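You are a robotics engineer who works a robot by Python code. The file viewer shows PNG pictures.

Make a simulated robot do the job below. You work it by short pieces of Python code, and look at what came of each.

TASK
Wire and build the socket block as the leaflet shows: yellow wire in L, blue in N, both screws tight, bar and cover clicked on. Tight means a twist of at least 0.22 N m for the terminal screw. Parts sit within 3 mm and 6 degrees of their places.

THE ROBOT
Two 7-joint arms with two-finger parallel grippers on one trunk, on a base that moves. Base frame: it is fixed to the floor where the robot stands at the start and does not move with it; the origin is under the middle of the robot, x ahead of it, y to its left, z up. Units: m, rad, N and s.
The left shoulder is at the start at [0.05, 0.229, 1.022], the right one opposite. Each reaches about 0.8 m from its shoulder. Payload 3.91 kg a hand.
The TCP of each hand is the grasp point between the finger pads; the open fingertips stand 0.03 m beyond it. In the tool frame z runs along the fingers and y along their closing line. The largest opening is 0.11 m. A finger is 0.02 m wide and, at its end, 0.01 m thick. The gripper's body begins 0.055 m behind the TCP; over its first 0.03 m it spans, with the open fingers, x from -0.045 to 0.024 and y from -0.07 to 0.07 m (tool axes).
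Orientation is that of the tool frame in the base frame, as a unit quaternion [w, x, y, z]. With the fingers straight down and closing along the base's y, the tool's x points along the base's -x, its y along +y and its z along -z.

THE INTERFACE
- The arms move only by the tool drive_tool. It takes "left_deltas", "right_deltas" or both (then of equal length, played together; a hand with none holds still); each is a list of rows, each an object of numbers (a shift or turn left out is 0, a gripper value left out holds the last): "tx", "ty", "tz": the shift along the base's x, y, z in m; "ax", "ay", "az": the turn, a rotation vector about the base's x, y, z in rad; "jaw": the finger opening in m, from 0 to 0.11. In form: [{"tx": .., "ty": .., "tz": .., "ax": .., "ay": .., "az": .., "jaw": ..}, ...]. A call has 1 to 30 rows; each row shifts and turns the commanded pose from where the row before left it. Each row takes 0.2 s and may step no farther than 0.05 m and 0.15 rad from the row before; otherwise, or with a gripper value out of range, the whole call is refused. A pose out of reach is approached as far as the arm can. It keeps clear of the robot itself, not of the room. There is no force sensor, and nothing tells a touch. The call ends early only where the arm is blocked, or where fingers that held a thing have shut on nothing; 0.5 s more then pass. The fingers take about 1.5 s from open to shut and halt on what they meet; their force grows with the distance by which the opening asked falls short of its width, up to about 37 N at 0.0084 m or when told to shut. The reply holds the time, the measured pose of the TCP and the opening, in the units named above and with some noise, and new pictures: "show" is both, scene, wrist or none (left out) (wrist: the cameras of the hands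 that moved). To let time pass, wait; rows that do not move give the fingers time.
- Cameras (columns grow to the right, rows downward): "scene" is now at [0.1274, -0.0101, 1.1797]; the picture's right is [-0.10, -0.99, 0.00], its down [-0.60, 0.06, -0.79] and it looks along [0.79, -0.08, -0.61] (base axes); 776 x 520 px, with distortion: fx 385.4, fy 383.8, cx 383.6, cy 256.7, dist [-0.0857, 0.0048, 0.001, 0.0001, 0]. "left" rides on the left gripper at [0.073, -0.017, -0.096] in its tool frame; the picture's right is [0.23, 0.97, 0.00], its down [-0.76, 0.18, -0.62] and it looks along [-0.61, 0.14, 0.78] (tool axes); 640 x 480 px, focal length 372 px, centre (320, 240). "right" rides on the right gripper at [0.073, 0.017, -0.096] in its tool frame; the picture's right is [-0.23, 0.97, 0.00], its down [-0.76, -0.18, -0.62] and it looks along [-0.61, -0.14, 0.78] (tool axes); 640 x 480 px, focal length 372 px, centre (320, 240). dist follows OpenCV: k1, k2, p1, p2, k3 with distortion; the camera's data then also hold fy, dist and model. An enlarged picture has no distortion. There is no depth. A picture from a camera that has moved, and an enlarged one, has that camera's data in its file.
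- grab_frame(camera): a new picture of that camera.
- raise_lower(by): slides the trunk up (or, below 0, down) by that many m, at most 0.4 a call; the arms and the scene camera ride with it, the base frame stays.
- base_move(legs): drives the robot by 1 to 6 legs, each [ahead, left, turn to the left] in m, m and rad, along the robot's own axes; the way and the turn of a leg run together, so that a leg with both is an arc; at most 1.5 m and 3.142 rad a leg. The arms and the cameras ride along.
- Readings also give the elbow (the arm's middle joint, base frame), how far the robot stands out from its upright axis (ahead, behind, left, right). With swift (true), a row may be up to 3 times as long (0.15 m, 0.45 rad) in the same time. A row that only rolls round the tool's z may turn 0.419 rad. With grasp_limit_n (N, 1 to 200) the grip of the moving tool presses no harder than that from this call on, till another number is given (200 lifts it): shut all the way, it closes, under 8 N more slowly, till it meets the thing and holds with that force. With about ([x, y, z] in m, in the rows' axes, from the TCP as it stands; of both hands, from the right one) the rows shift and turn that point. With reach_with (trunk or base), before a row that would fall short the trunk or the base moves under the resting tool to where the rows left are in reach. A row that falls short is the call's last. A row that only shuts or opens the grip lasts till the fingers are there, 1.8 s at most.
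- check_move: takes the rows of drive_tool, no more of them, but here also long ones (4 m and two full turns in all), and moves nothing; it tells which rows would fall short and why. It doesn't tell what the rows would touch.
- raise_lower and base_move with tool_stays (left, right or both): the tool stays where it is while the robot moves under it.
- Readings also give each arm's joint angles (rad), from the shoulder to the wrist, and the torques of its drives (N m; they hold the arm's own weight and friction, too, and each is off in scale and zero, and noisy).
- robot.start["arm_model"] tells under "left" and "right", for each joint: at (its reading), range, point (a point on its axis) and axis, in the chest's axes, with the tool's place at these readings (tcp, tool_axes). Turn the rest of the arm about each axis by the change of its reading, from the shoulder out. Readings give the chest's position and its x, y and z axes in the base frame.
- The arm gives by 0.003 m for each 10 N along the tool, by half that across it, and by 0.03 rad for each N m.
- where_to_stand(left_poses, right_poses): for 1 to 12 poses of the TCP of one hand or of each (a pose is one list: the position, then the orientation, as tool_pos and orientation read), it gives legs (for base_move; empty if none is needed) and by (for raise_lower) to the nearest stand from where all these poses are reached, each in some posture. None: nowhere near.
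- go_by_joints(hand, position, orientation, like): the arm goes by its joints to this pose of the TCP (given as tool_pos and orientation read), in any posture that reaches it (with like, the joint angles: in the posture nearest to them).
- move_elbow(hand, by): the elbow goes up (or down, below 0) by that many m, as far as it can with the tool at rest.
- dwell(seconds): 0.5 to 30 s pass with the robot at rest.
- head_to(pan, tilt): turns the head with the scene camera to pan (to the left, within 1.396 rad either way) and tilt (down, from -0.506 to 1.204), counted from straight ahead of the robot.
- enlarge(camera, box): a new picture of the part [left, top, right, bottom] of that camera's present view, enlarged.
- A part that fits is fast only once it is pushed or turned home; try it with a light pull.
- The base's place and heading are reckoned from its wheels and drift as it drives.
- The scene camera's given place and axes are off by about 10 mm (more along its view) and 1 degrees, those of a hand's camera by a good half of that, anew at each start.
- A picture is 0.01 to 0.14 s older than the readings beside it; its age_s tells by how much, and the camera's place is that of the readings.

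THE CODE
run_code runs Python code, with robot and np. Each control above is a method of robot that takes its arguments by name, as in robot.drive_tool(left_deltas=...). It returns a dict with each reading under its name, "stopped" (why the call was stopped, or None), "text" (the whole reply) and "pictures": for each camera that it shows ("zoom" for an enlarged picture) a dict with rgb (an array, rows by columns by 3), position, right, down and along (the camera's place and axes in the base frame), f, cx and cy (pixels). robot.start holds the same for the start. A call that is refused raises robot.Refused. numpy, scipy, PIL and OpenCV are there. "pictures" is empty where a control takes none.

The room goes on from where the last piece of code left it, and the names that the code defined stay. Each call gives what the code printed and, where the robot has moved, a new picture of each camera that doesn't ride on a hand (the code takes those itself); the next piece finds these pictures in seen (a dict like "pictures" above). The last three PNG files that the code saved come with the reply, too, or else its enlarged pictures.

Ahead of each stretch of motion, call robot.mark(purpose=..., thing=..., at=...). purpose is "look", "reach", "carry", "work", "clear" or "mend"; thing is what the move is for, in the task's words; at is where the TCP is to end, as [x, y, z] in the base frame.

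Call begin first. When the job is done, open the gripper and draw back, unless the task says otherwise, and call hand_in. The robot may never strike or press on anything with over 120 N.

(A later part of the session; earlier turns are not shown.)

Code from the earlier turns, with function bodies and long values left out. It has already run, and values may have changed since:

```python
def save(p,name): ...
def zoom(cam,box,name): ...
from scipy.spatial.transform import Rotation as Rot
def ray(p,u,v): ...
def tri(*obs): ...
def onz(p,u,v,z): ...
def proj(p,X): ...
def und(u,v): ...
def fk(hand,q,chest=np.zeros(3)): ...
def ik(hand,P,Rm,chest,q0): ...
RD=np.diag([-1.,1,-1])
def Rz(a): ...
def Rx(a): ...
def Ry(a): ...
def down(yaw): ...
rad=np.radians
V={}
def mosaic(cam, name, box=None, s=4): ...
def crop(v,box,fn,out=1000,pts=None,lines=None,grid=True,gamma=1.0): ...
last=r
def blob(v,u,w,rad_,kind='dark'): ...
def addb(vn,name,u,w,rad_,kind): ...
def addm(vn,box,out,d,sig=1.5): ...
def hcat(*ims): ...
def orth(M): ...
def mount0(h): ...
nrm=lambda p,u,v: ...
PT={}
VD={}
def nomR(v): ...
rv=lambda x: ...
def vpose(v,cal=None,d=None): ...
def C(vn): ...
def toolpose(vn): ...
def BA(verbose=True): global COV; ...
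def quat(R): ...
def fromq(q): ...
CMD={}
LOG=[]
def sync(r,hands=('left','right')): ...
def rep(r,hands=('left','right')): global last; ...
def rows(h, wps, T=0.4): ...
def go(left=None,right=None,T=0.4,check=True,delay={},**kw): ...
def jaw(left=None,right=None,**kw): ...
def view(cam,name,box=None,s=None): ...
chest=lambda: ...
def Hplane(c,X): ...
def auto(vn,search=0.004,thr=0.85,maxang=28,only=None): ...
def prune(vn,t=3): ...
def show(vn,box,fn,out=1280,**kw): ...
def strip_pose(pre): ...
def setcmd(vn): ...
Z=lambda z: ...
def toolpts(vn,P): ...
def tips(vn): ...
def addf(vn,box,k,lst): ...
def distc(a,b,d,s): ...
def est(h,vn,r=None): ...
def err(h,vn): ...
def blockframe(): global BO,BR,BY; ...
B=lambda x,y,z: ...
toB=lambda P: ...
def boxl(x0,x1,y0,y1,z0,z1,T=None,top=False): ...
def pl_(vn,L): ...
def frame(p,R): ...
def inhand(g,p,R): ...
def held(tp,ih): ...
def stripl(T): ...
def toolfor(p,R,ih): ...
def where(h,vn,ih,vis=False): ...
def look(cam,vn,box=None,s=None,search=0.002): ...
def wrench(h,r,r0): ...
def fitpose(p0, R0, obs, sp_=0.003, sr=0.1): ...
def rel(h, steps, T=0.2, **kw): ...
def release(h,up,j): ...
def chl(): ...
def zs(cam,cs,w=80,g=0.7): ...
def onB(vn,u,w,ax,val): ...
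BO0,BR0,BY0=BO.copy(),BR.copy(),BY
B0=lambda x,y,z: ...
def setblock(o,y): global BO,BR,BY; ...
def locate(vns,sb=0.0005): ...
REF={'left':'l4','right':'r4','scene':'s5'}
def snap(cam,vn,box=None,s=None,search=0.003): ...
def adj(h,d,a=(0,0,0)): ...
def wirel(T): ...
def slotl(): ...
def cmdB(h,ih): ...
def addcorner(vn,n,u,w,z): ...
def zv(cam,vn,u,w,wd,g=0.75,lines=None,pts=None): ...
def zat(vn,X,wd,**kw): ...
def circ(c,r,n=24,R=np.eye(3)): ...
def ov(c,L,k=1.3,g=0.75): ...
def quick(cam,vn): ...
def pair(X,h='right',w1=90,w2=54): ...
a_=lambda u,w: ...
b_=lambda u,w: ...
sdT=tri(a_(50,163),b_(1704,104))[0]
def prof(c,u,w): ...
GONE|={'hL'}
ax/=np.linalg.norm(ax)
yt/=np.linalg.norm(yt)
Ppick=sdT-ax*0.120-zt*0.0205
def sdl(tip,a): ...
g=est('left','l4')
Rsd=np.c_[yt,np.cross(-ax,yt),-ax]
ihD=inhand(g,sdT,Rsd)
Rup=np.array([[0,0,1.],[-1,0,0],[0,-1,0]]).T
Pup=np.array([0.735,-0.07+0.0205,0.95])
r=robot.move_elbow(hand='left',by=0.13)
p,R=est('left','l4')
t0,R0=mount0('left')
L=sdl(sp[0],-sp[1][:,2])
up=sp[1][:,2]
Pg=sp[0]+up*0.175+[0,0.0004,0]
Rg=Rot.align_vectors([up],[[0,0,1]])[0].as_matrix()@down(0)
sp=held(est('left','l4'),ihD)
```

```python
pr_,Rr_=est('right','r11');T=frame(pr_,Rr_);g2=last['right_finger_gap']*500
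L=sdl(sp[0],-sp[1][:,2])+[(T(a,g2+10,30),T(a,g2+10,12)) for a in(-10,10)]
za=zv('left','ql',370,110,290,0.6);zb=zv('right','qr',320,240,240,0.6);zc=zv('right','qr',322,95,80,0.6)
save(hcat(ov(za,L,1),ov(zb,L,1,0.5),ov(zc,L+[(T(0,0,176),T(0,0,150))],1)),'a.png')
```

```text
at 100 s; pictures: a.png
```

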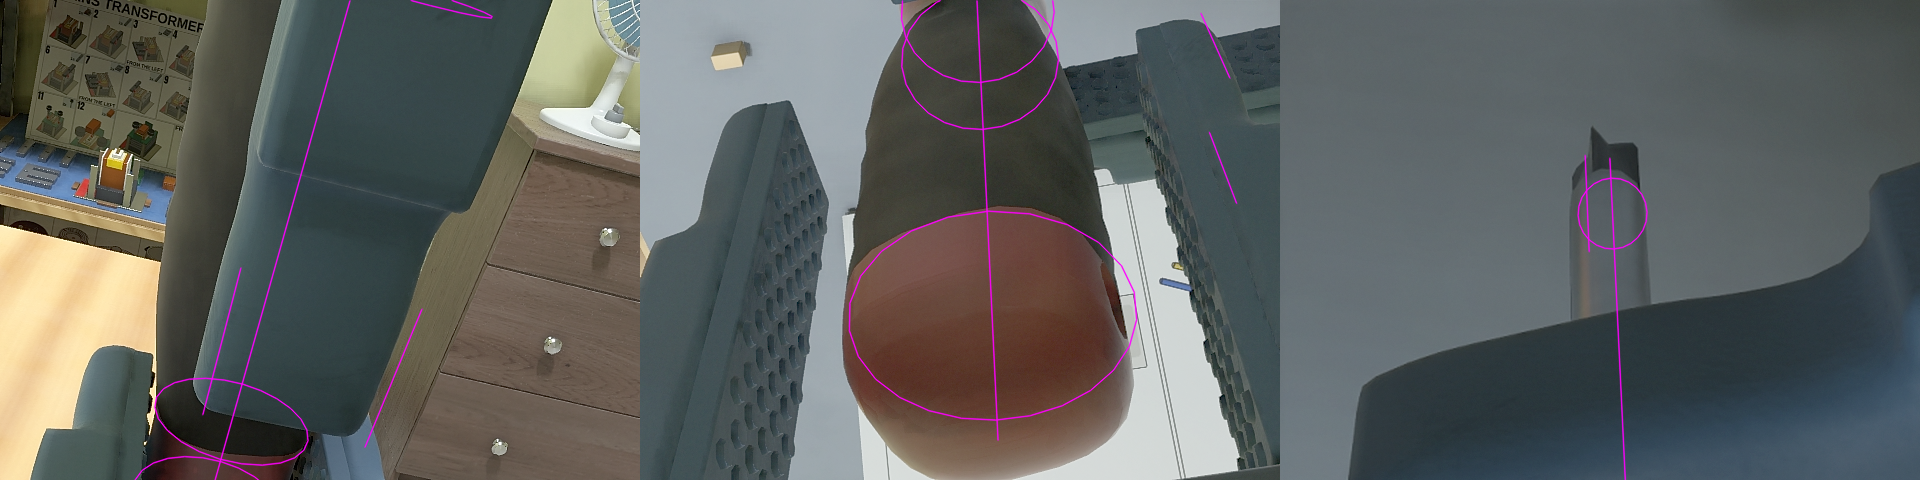

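```python
jaw(right=0,grasp_limit_n=200)
assert 0.027<last['right_finger_gap']<0.038
HAND=dict(left=[np.copy(a) for a in CMD['left']],right=[np.copy(a) for a in CMD['right']],r=last)
robot.mark(purpose='clear',thing='screwdriver',at=[0.71,0.19,0.90])
jaw(left=0.06)
print(robot.check_move(right_deltas=[dict(tx=-0.015,ty=0.13,tz=-0.005),dict(az=-4.6),dict(az=5.6)])['text'])
Pw=np.array([0.715,0.185,0.905])
q,e,el=ik('left',Pw,Rup,chest(),np.array(last['left_joint angles']));print(q,e,el)
quick('right','qr');quick('scene','qs')
zc=zv('right','qr',322,95,60,0.6);zd=zat('qs',sp[0]+Z(0.008),40,g=0.6)
save(hcat(zc['im'],zd['im']),'a.png')
```

```text
t 101.0 right [0.7336, -0.07, 1.0066] rot [ 0.  -0.5  0.1] gap 0.0293 q [2.171, 0.405, -1.553, 1.527, -1.023, 1.827, -1.937] tau [10.49, 0.04, 6.42, -4.02, -0.11, 0.03, 0.12] el [ 0.61 -0.33  1.11]
t 102.0 left [0.7346, -0.0486, 0.9516] rot [ 89.8  -0.1 -89.9] gap 0.0604 q [1.784, 0.698, -1.794, 1.957, 0.487, 0.367, -1.967] tau [11.2, -0.38, 5.67, -0.67, 0.27, 0.36, 0.05] el [0.62 0.41 0.99]
right hand would fall short: row 1, 2, 3 (row 1: the arm would meet the other arm; short by 0.01 m and 0.0 rad; another posture of the arm reaches the last pose; with reach_with the robot looks for a place from which the rows are in reach)
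[ 1.815   1.3375 -1.9695  1.9505  0.1083  0.9782 -1.7762] 0.00012253686417446676 [0.46   0.5262 0.956 ]
at 102 s; pictures: scene, a.png
```

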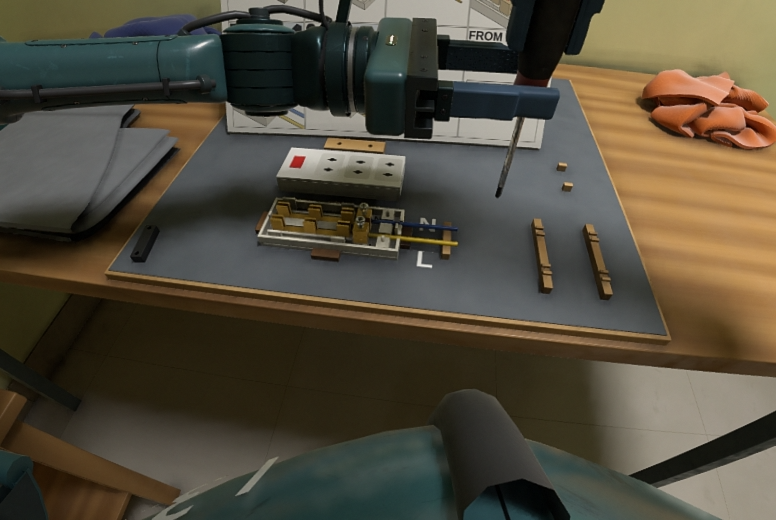

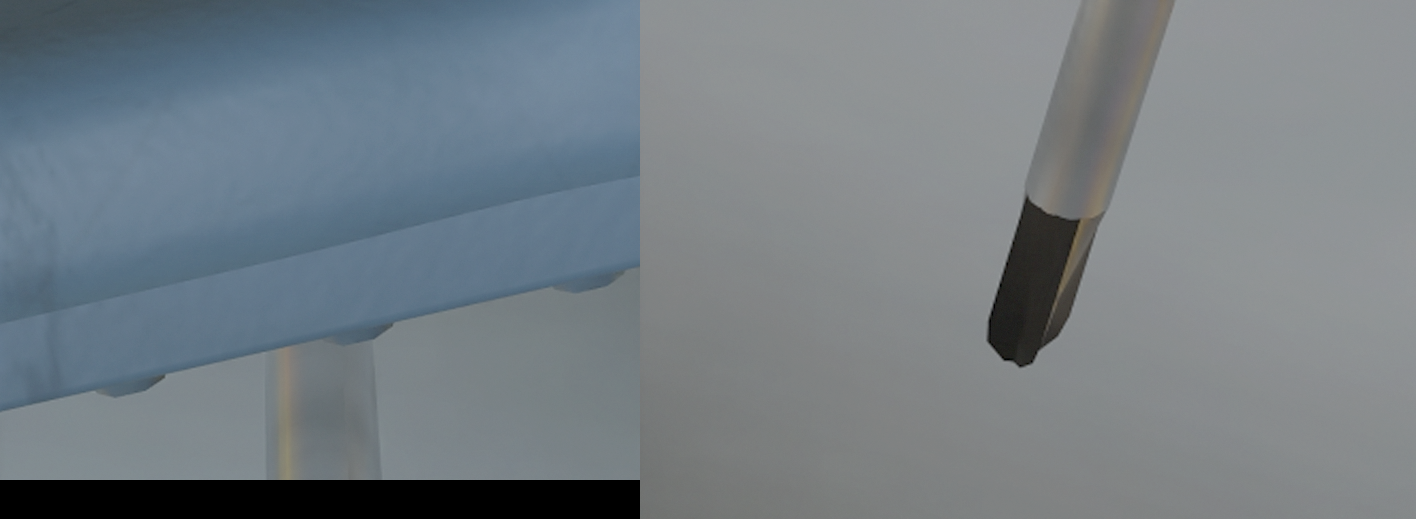

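```python
Pw=np.array([0.715,0.185,0.92])
ihB=(np.array([0,0.0005,0.176]),RD.T)
HN=PT['hN']+Z(0.0102)
p,R=toolfor(HN+Z(0.006),BR0,ihB)
robot.mark(purpose='carry',thing='screwdriver',at=(p-Z(0.009)).tolist())
go(left=[(CMD['left'][0]+[0,0.07,0],None,None,0.14),(Pw,None,None,0.16)],right=[(p+Z(0.006),R,None,0.1),(p,None,None,0.012)],delay={'right':3})
def try_(f):
    try: print(f())
    except Exception as e: print(e)
try_(lambda:robot.check_move(right_deltas=[dict(az=-1.5),dict(az=-1.5),dict(az=-1.0),dict(az=-0.4),dict(az=-0.35)])['text'])
try_(lambda:robot.check_move(right_deltas=[dict(az=0.6),dict(az=0.3),dict(az=0.2),dict(az=0.2)])['text'])
snap('right','r12',[160,0,480,240]);snap('scene','s12',[320,170,449,256]);snap('left','l8',[160,60,480,300]);locate(['r12','s12','l8'],0.0005)
show('l8',[640,240,1920,1200],'a.png',1280,lines=pl_('l8',boxl(-29,29,-70,70,0,14,top=True)));show('r12',[640,0,1920,960],'b.png',1280)
```

```text
t 105.3 left [0.7151, 0.1856, 0.9197] rot [ 89.6  -0.1 -89.8] gap 0.0604 q [1.977, 1.323, -2.108, 1.951, 0.148, 0.981, -1.777] tau [7.74, -3.2, 5.53, -0.32, 0.76, 0.14, 0.06] el [0.46 0.53 0.97]
t 105.3 right [0.7168, 0.0625, 1.0046] rot [-2.9 -0.1 -0. ] gap 0.0291 q [2.178, 0.023, -1.536, 1.258, -1.0, 1.785, -1.78] tau [10.96, 3.58, 6.16, -3.71, -0.05, -0.06, 0.06] el [ 0.63 -0.22  1.12]
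every row is in reach
every row is in reach
r12 corr [-0.3 -0.  -0.2 -0.1  0.9  1.3] {'c1f': 0.1, 'c1n': 0.1, 'c2n': 0.2, 'red': 0.2, 'Bfl': 0.4, 'Bfr': 0.8, 'Bnr': 0.3, 'pinL': 1.0, 'Hnl': 0.6, 'Hfl': 0.3, 'Rfl': 1.8, 'Rfr': 0.9, 'Rnl': 0.9, 'Rnr': 0.9, 'L': 0.4, 'N1': 0.3, 'N2': 0.1, 'N3': 4.3, 'N4': 3.1, 'L1': 0.7, 'L2': 0.7}
s12 corr [ 0.  -0.  -0.  -0.3 -0.   0.1] {'Bfr': 0.2, 'Bnr': 1.4, 'tLfr': 0.7, 'Rfl': 1.1, 'Rnl': 0.4, 'N1': 0.0, 'N2': 0.1, 'N3': 0.1, 'N4': 0.4, 'L1': 0.6, 'L2': 0.5}
l8 corr [-0.6  0.1 -0.6  1.1  0.3 -3.1] {'K2fl': 1.8, 'K2fr': 0.7, 'Rnl': 2.4, 'Rnr': 1.5, 'N1': 0.7, 'N2': 1.0, 'N3': 1.1, 'N4': 11.3, 'L1': 7.4, 'L2': 0.7}
block shift [-0.35 -0.08  0.  ] -0.23
at 105 s; pictures: scene, a.png, b.png
```

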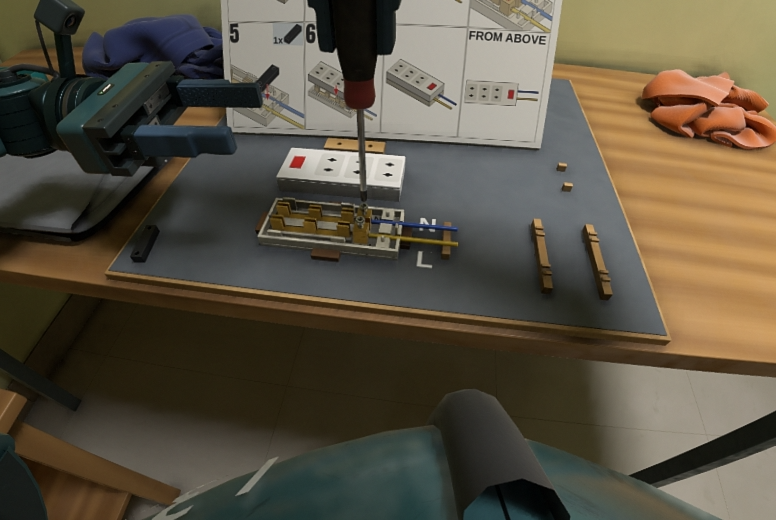

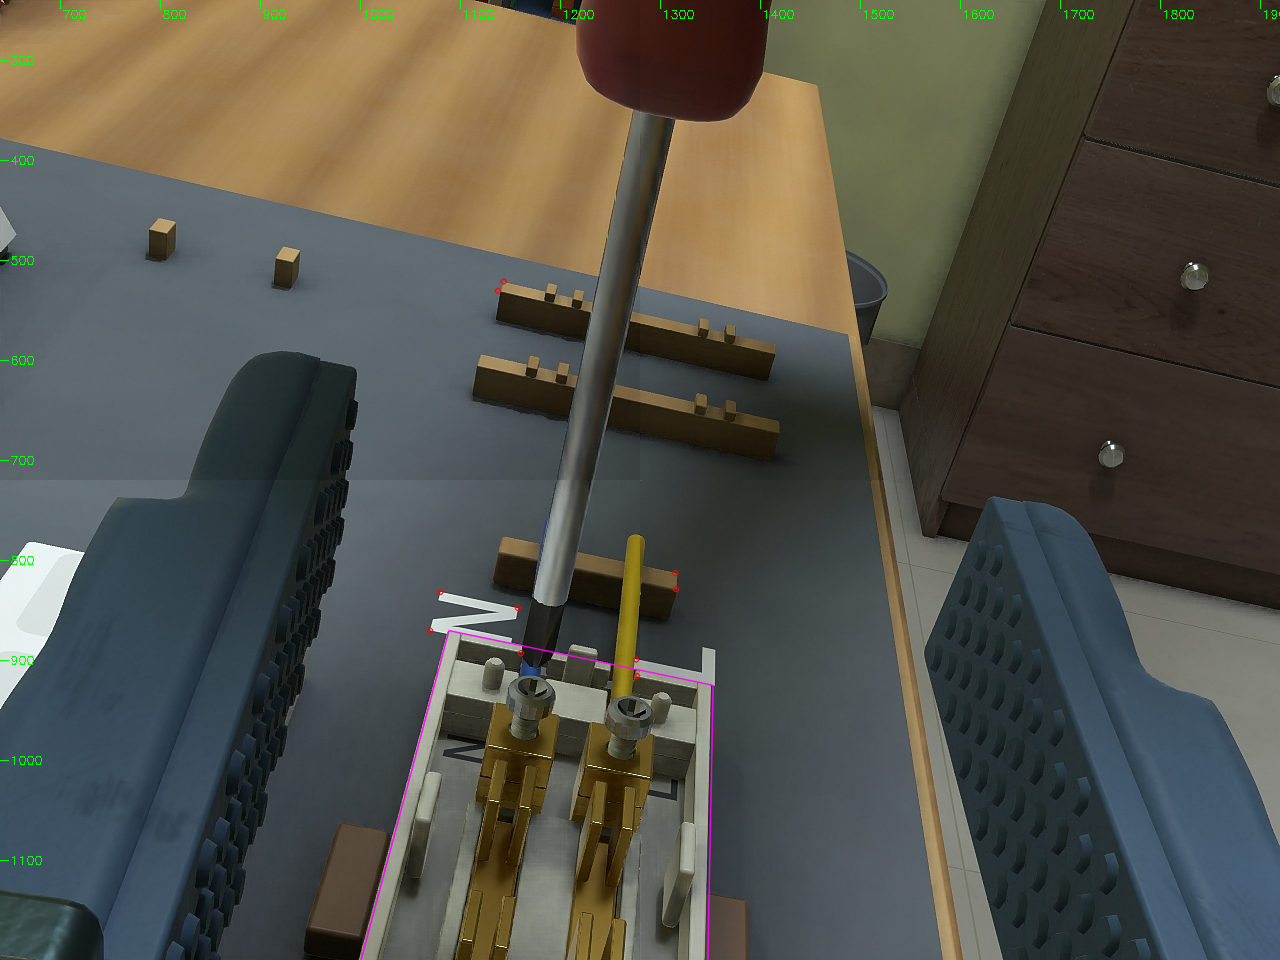

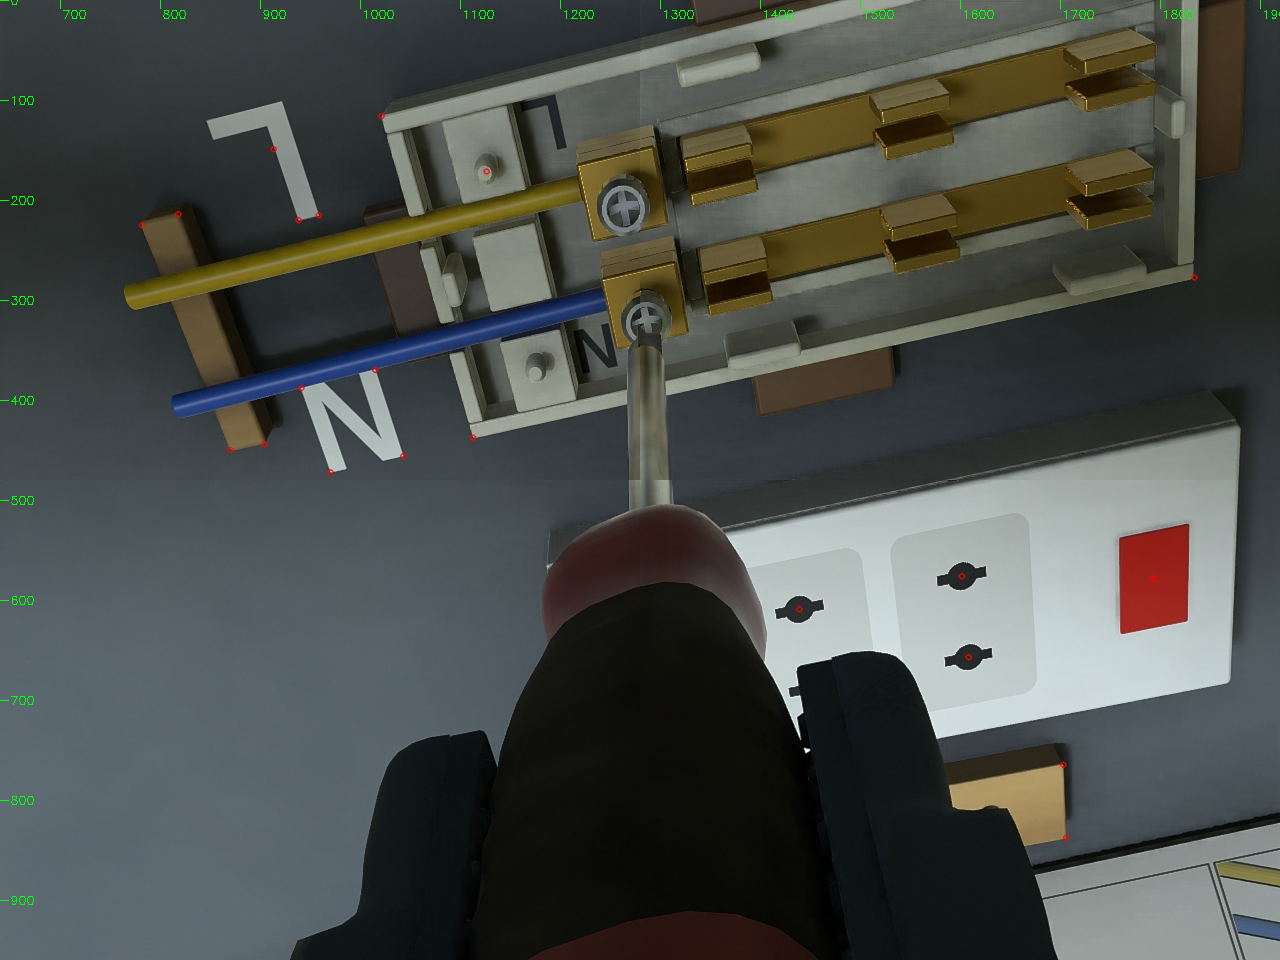

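```python
REF.update(left='l8',right='r12',scene='s12')
def trio(X,right=True,fn='a.png'):
    quick('left','ql');quick('scene','qs');o=[zat('ql',X,64,g=0.65),zat('qs',X,44,g=0.65)]
    if right: quick('right','qr');o.append(zat('qr',X,56,g=0.65))
    save(hcat(*[z['im'] if z['im'].shape[1]==640 else z['im'][:,:640] for z in o]),fn);return o
zl,zs_,zr=trio(HN+Z(0.002))
```

```text
at 105 s; pictures: a.png
```

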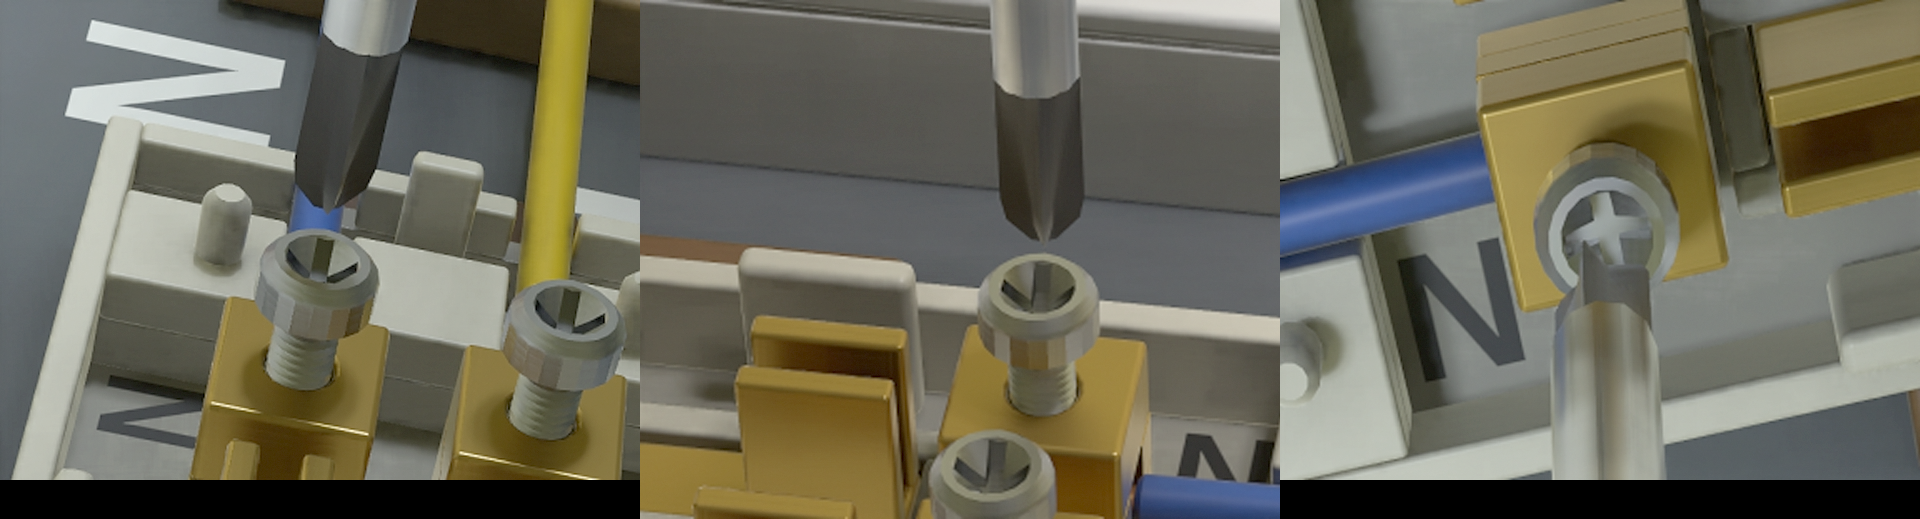

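```python
tp,e=tri((zl,331,207),(zs_,403,236));hd,e2=tri((zl,323,258),(zs_,399,287),(zr,326,230));hdL,e3=tri((zl,571,309),(zs_,353,465))
print(toB(tp),e,toB(hd),e2,toB(hdL),e3)
ihB=(inhand(toolpose('r12'),tp,BR)[0],RD.T);print(ihB[0]);cmdB('right',ihB);sp=where('right','r12',ihB)
p,R,pts,axs=fk('right',last['right_joint angles']);print(R.T@(pts[6]-p),R.T@axs[6])
c=C('r12');print([inhand(toolpose('r12'),onz(zr,326,337,tp[2]+0.0153),BR)[0]])
```

```text
[ 10.02 -31.62  37.64] [0.0, 0.0] [  9.45 -31.18  33.03] [0.0004, 0.0, 0.0004] [ -9.23 -31.25  32.98] [0.0002, 0.0002]
[0.0004 0.0008 0.1758]
cmd part [  9.3  -30.84  38.75] [0.   0.   0.23]
part in block frame [ 10.02 -31.62  37.64] [ 0.05 -0.19  0.24]
[ 0.     0.    -0.135] [-0. -0.  1.]
[array([0.001 , 0.001 , 0.1605])]
at 105 s; pictures: none, as the robot has not moved
```

```python
HN=hd.copy();HL=hdL.copy();r0=last;yaw=BY0
robot.mark(purpose='work',thing='terminal screw N',at=(HN+Z(0.173)).tolist())
def tipgo(P,yaw,sp_=0.012,**kw):
    p,R=toolfor(P,Rz(yaw),ihB);return go(right=[(p,R,None,sp_)],T=0.2,check=False,**kw)
def stat():
    a=toB(held(est('right','r12'),ihB)[0]);c=toB(held(CMD['right'],ihB)[0]);print('tip est',a,'cmd',c,'wrench',wrench('right',last,r0),'tau7',last['right_joint torques'][6])
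tipgo(HN+BR@[-0.0003,0.0003,-0.0055],yaw);stat()
zl,zs_,zr=trio(HN)
```

```text
t 106.9 right [0.717, 0.062, 0.9988] rot [-2.9 -0.3  0.1] gap 0.0291 q [2.183, 0.03, -1.56, 1.283, -0.99, 1.756, -1.777] tau [8.49, 2.2, 4.58, -2.51, 0.03, -0.07, 0.09] el [ 0.63 -0.22  1.12]
tip est [  9.49 -31.47  30.8 ] cmd [  9.15 -30.88  27.53] wrench [ 0.38 -0.41  6.98  0.04 -0.    0.03] tau7 0.09
at 107 s; pictures: scene, a.png
```

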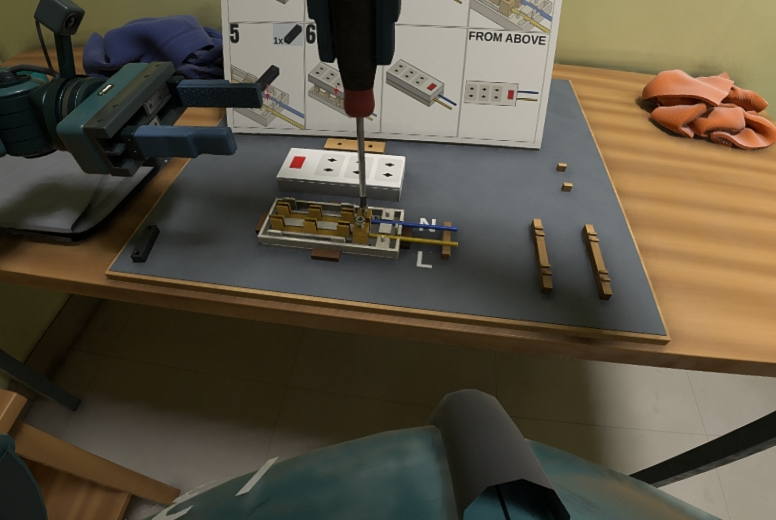

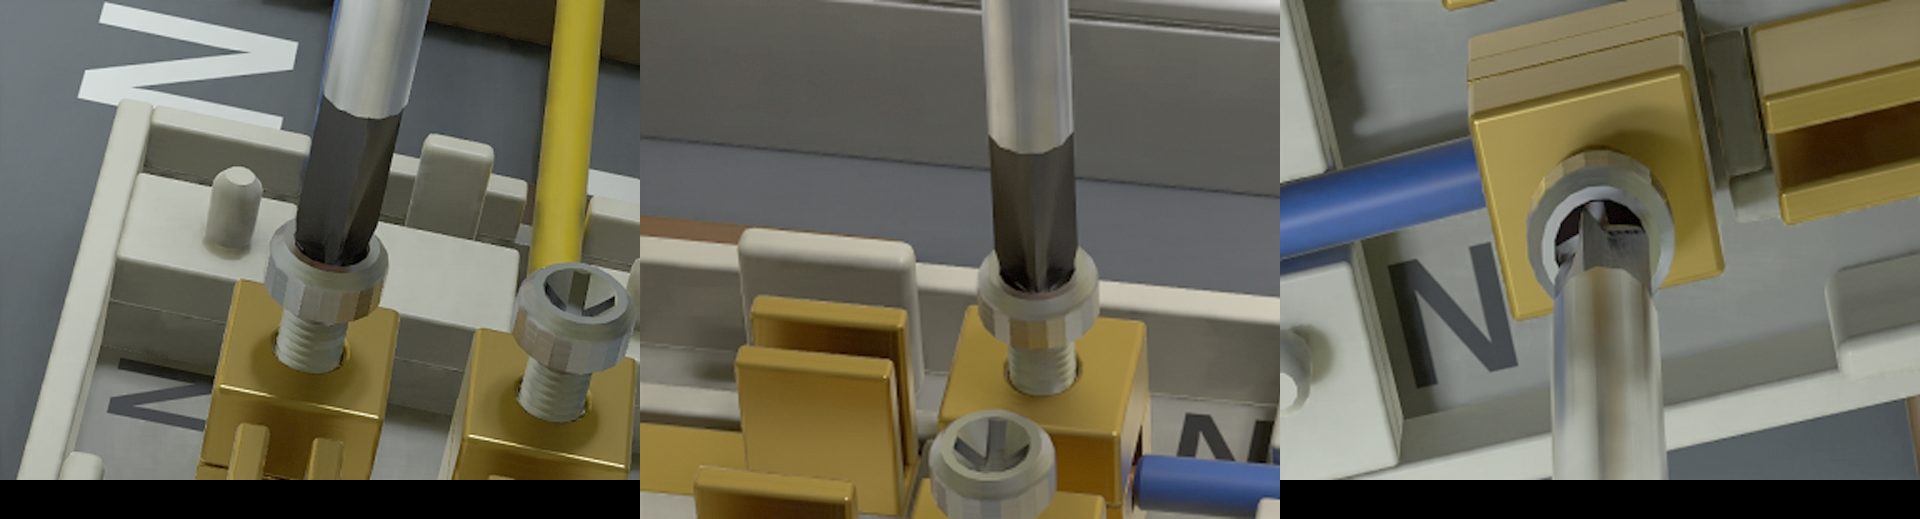

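```python
def rollrows(dyaw,dz=0.,step=0.40,dxy=(0,0)):
    # turn about the bit's tip
    global yaw
    n=int(np.ceil(abs(dyaw)/step));out=[]
    for i in range(n):
        p,R,_=CMD['right'];tip=p+R@ihB[0];R2=Rz(dyaw/n)@R;p2=tip+BR@np.r_[dxy,dz]/1000/n-R2@ihB[0];d=p2-p
        out.append(dict(tx=float(d[0]),ty=float(d[1]),tz=float(d[2]),az=float(dyaw/n)));CMD['right'][0],CMD['right'][1]=p2,R2
    yaw+=dyaw;return out
def zrows(dz,n=1,dxy=(0,0)):
    d=BR@np.r_[dxy,dz]/1000;CMD['right'][0]=CMD['right'][0]+d
    return [dict(tx=float(d[0]/n),ty=float(d[1]/n),tz=float(d[2]/n))]*n
def play(f):
    global yaw
    keep=[np.copy(a) for a in CMD['right']],yaw
    try: r=robot.drive_tool(right_deltas=f())
    except robot.Refused as e:
        CMD['right'],yaw=keep;print('refused',e);raise
    rep(r,['right']);stat()
    if r['stopped']: raise RuntimeError('stopped')
play(lambda:rollrows(-rad(255),-0.6,0.35))
zl,zs_=trio(HN,False)
```

```text
t 109.9 right [0.7169, 0.0635, 0.998] rot [101.8  -0.2   0. ] gap 0.0291 q [2.581, -0.096, -2.143, 1.272, -0.419, 1.477, 2.347] tau [7.76, 3.67, 3.52, -5.04, 0.39, -0.1, 0.1] el [ 0.54 -0.18  1.2 ]
tip est [  9.57 -31.39  29.39] cmd [  9.15 -30.88  26.93] wrench [-14.54  -5.64  -0.5    0.8   -3.1    0.05] tau7 0.1
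at 110 s; pictures: scene, a.png
```

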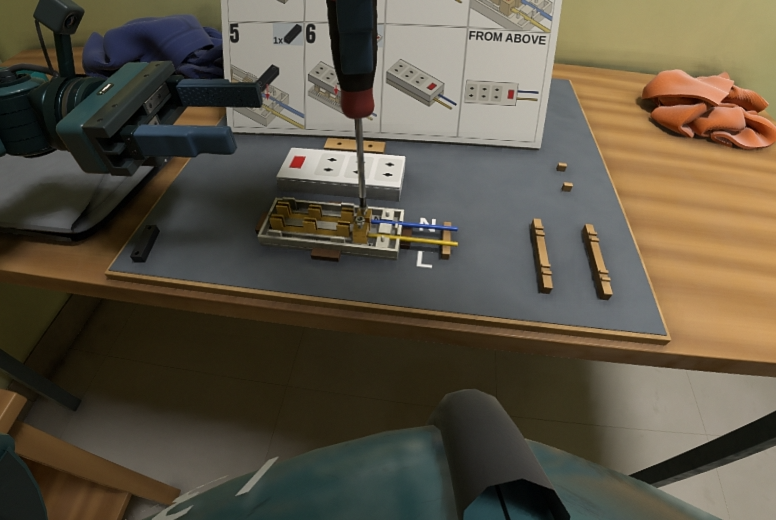

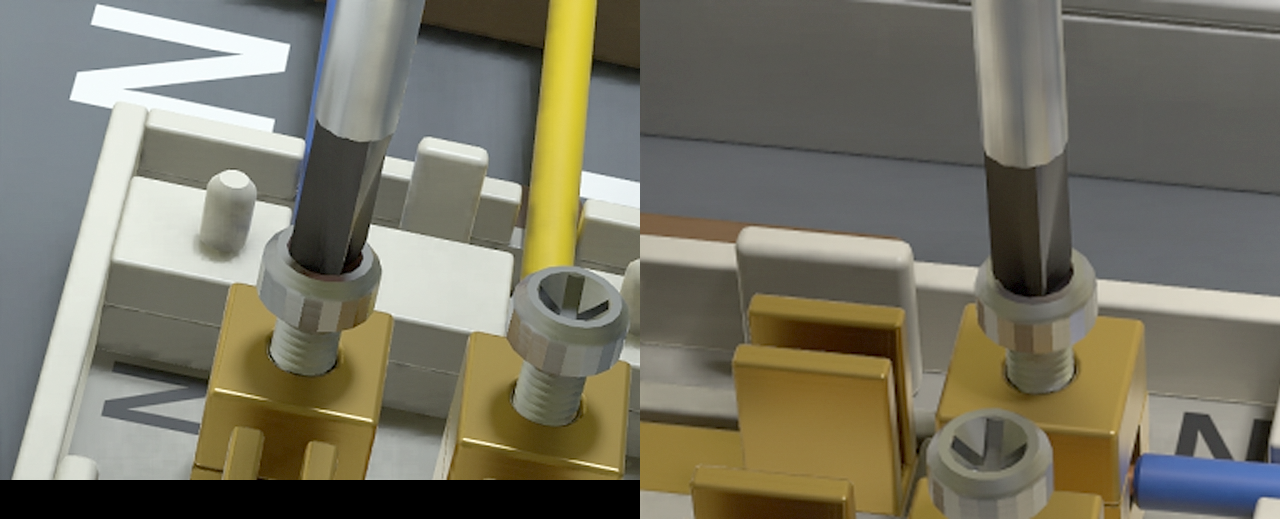

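```python
play(lambda:zrows(8,2)+rollrows(rad(270),0,0.40))
zl,zs_,zr=trio(HN)
```

```text
t 113.2 right [0.7164, 0.0633, 1.0042] rot [11.8 -0.1  0.1] gap 0.0291 q [2.135, 0.017, -1.48, 1.258, -1.051, 1.817, -2.012] tau [11.01, 3.45, 6.58, -3.02, -0.1, -0.01, 0.06] el [ 0.63 -0.21  1.11]
tip est [  9.14 -30.21  35.74] cmd [  9.15 -30.88  34.93] wrench [ 2.96  2.    1.28 -0.32  0.6  -0.  ] tau7 0.06
at 113 s; pictures: scene, a.png
```

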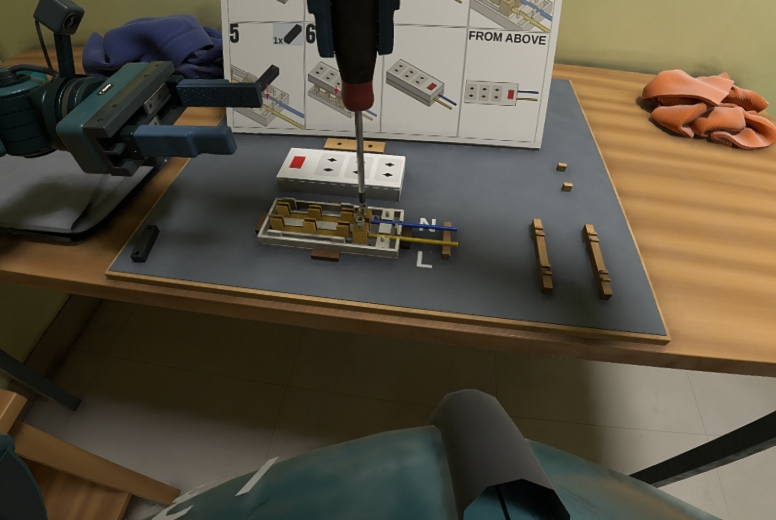

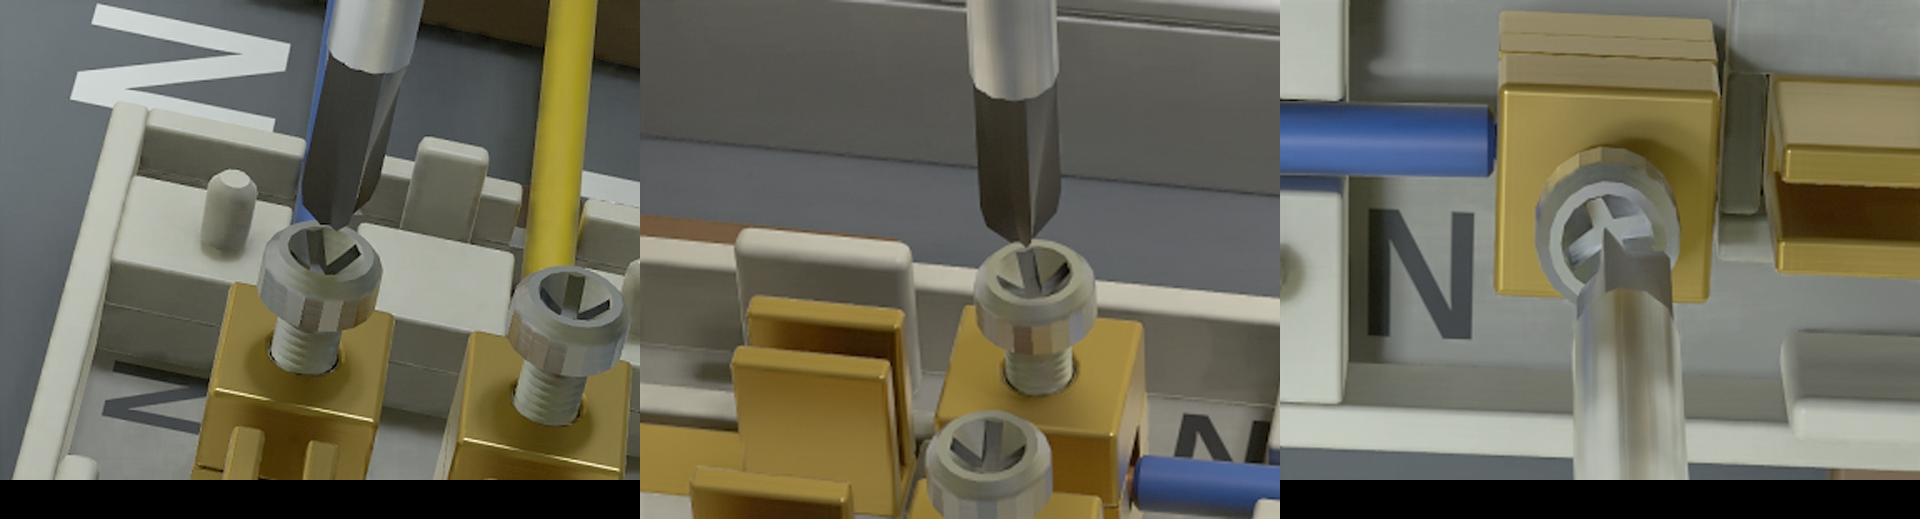

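```python
play(lambda:zrows(-8.3,3,(0.1,-0.3))+rollrows(-rad(270),-0.6,0.40))
ims=[trio(HN,False)[0]['im']]
if last['right_joint torques'][6]<0.2:
    play(lambda:zrows(7.5,2)+rollrows(rad(270),0,0.40)+zrows(-7.5,3)+rollrows(-rad(270),-0.6,0.40))
    ims+=[z['im'][:,:640] for z in trio(HN,False)]
save(hcat(*ims),'a.png')
```

```text
t 116.7 right [0.7174, 0.0628, 0.9954] rot [102.   -0.1   0.2] gap 0.0291 q [2.581, -0.093, -2.142, 1.274, -0.419, 1.475, 2.346] tau [9.16, 4.21, 2.94, -5.58, 0.05, -0.15, 0.12] el [ 0.54 -0.18  1.2 ]
tip est [  9.04 -30.81  29.3 ] cmd [  9.25 -31.18  26.03] wrench [-14.1   -3.95  -2.     0.64  -2.69   0.06] tau7 0.12
t 123.0 right [0.7179, 0.0632, 0.9964] rot [101.6   0.1   0.4] gap 0.0291 q [2.581, -0.094, -2.147, 1.274, -0.414, 1.473, 2.347] tau [8.87, 3.98, 3.12, -5.29, 0.0, -0.11, 0.11] el [ 0.54 -0.18  1.2 ]
tip est [  9.07 -30.89  28.75] cmd [  9.25 -31.18  25.43] wrench [-13.67  -4.03  -1.27   0.72  -2.59   0.05] tau7 0.11
at 123 s; pictures: scene, a.png
```

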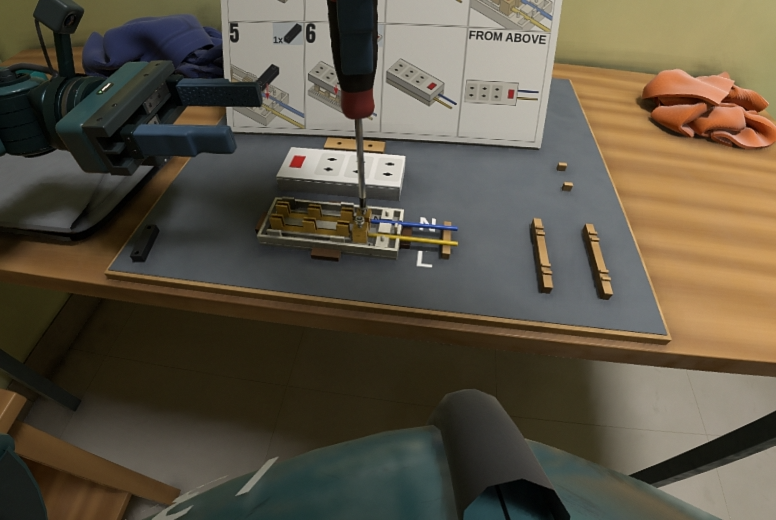

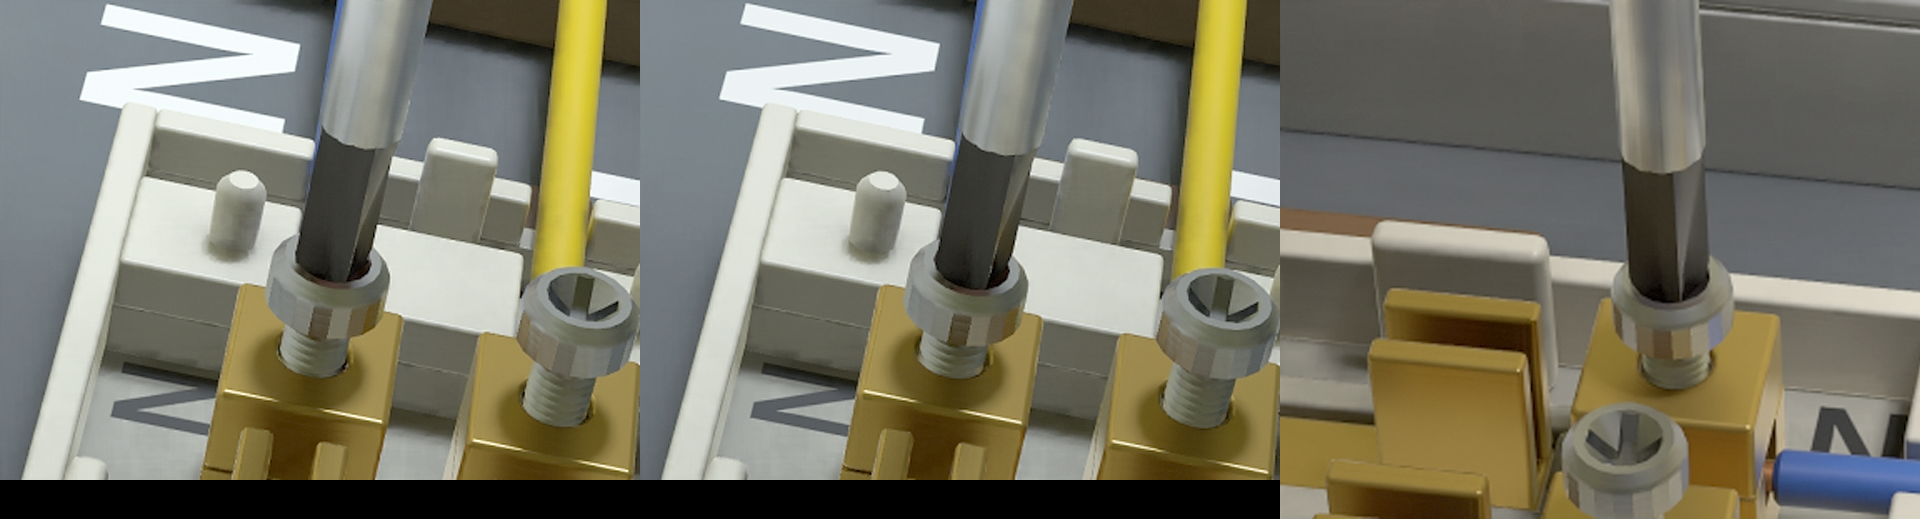

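```python
ims=[]
for i in range(2):
    if last['right_joint torques'][6]<0.19:
        play(lambda:zrows(7.5,2)+rollrows(rad(270),0,0.40)+zrows(-7.5,3)+rollrows(-rad(270),-0.6,0.40))
        o=trio(HN,False);ims.append(o[0]['im'])
save(hcat(*ims,o[1]['im'][:,136:]),'a.png')
```

```text
t 129.2 right [0.7177, 0.0636, 0.9959] rot [101.9   0.   -0. ] gap 0.0291 q [2.585, -0.098, -2.152, 1.278, -0.408, 1.47, 2.344] tau [9.27, 5.48, 3.11, -5.86, -0.04, -0.07, 0.12] el [ 0.54 -0.18  1.2 ]
tip est [  8.45 -31.39  28.95] cmd [  9.25 -31.18  24.83] wrench [-13.55  -1.46  -2.93   0.28  -2.56   0.06] tau7 0.12
t 135.4 right [0.7168, 0.0643, 0.9952] rot [102.   -0.3  -0.1] gap 0.0291 q [2.59, -0.101, -2.155, 1.279, -0.407, 1.466, 2.339] tau [8.45, 5.13, 3.52, -6.5, -0.08, 0.11, 0.04] el [ 0.54 -0.18  1.2 ]
tip est [  9.38 -31.07  28.9 ] cmd [  9.25 -31.18  24.23] wrench [-18.09  -5.91  -5.27   1.28  -3.51  -0.01] tau7 0.04
at 135 s; pictures: scene, a.png
```

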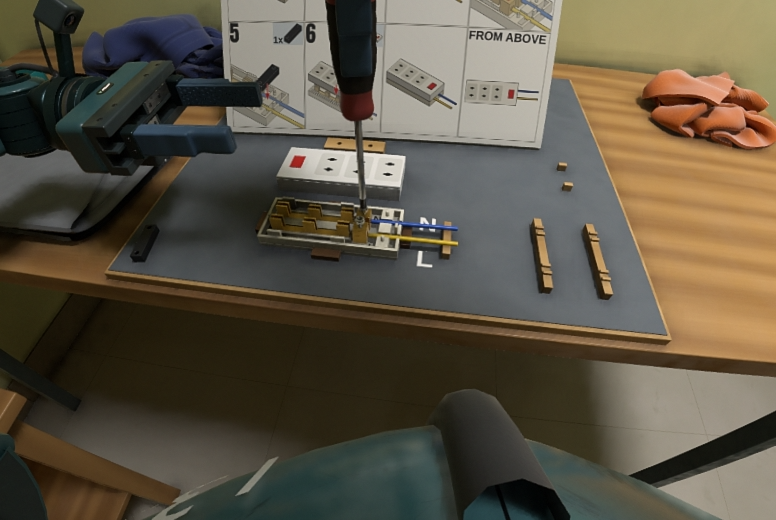

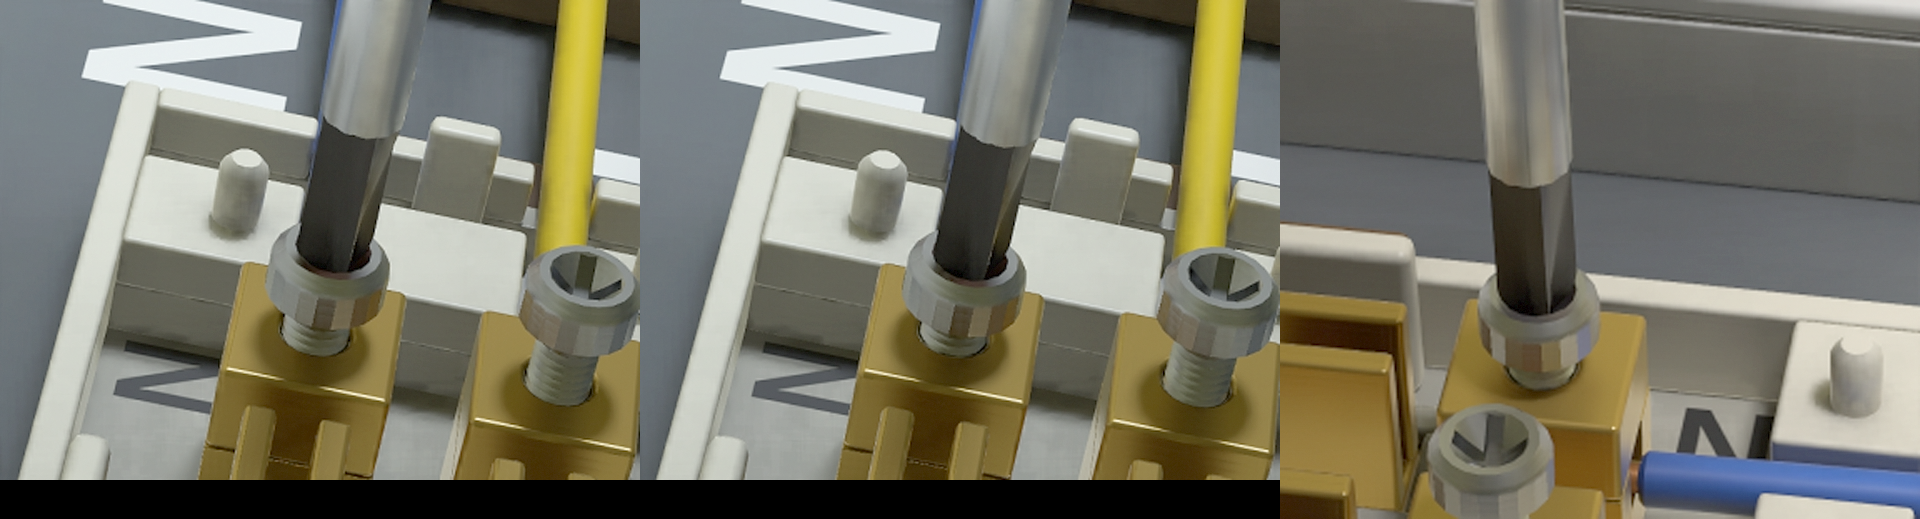

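```python
print([ (r['t'],r['chest position']) for r in LOG[-8:]])
play(lambda:zrows(7.5,2)+rollrows(rad(270),0,0.40)+zrows(-7.5,3)+rollrows(-rad(90),-0.2,0.40))
for i in range(2):
    if last['right_joint torques'][6]<0.17: play(lambda:rollrows(-rad(90),-0.2,0.40))
print(np.degrees(yaw));o=trio(HN,False)
```

```text
[(105.3, [0.3211, -0.0002, 0.9421]), (106.9, [0.3207, -0.0003, 0.9422]), (109.9, [0.3209, -0.0003, 0.9419]), (113.2, [0.321, -0.0002, 0.9421]), (116.7, [0.3204, 0.0, 0.9415]), (123.0, [0.3204, 0.0, 0.9418]), (129.2, [0.321, -0.0003, 0.9433]), (135.4, [0.3208, -0.0004, 0.9429])]
t 140.1 right [0.715, 0.0623, 0.9949] rot [-78.2  -0.3  -0.1] gap 0.0291 q [2.278, 0.021, -1.7, 1.288, -0.867, 1.67, -0.52] tau [10.94, 2.96, 5.47, -4.54, 0.05, 0.08, 0.09] el [ 0.61 -0.22  1.14]
tip est [  9.61 -31.08  28.41] cmd [  9.25 -31.18  24.03] wrench [-4.67 -4.76 -2.34  1.01 -1.03  0.04] tau7 0.09
t 141.4 right [0.7152, 0.0651, 0.9947] rot [-168.2   -0.    -0.2] gap 0.0291 q [2.477, -0.042, -1.984, 1.276, -0.588, 1.536, 0.89] tau [10.73, 5.41, 4.72, -6.17, 0.09, -0.14, 0.12] el [ 0.57 -0.2   1.18]
tip est [  8.75 -31.17  27.52] cmd [  9.25 -31.18  23.83] wrench [-9.47 -2.28 -4.83  0.3  -1.88  0.07] tau7 0.12
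t 142.8 right [0.7169, 0.062, 0.996] rot [102.2  -0.1   0.3] gap 0.0291 q [2.594, -0.096, -2.161, 1.285, -0.398, 1.461, 2.332] tau [9.4, 4.42, 3.24, -6.27, 0.02, 0.08, 0.08] el [ 0.54 -0.18  1.2 ]
tip est [  9.41 -31.31  28.06] cmd [  9.25 -31.18  23.63] wrench [-16.26  -5.78  -4.98   1.2   -3.21   0.01] tau7 0.08
-257.8636726375365
at 143 s; pictures: scene, a.png
```

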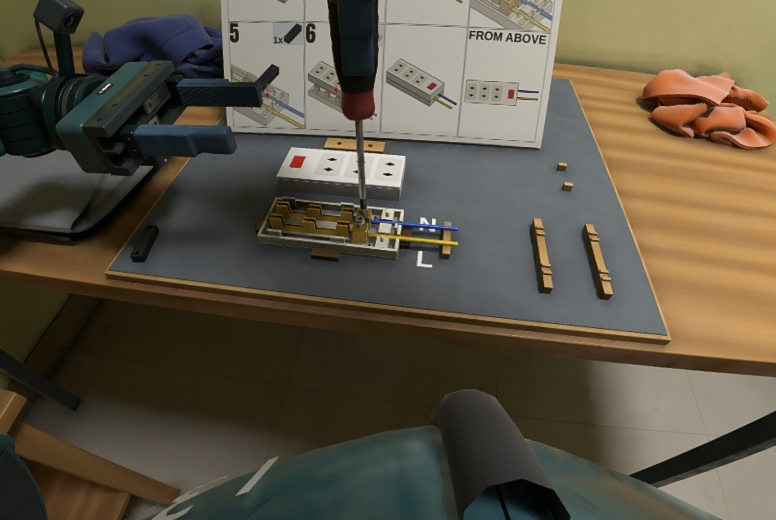

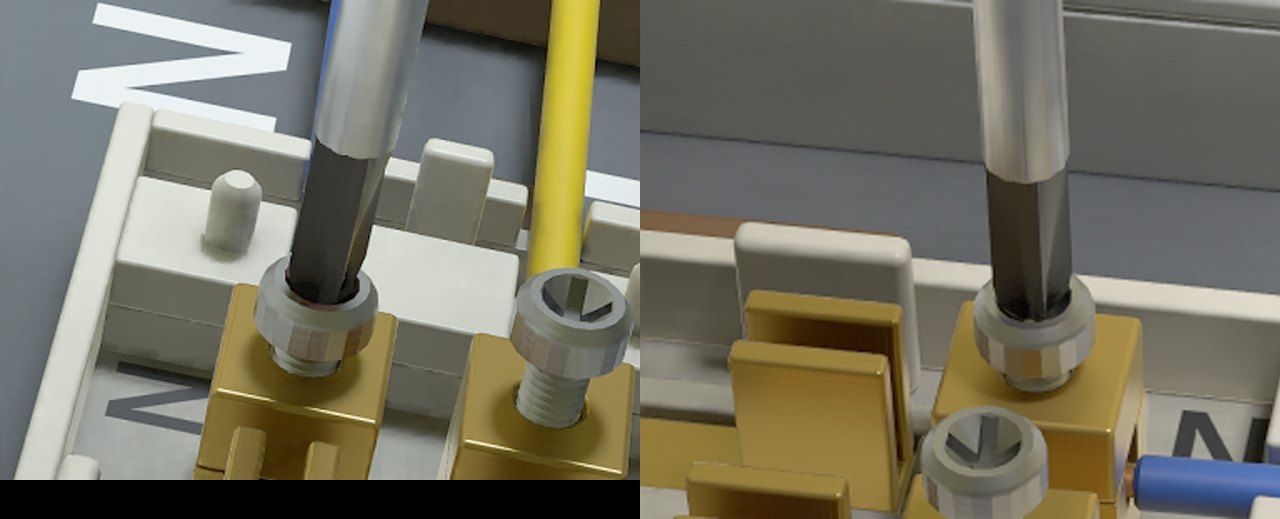

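```python
play(lambda:zrows(8,2)+rollrows(rad(270),0,0.40))
zl,zs_,zr=trio(HN)
```

```text
t 146.1 right [0.7169, 0.0621, 1.0018] rot [11.7  0.   0.1] gap 0.0291 q [2.121, 0.017, -1.464, 1.262, -1.066, 1.826, -2.004] tau [11.73, 2.58, 6.37, -3.53, 0.0, -0.07, 0.12] el [ 0.63 -0.21  1.1 ]
tip est [  9.19 -30.45  33.99] cmd [  9.25 -31.18  31.63] wrench [ 0.57 -2.75 -1.5   0.5   0.05  0.06] tau7 0.12
at 146 s; pictures: scene, a.png
```

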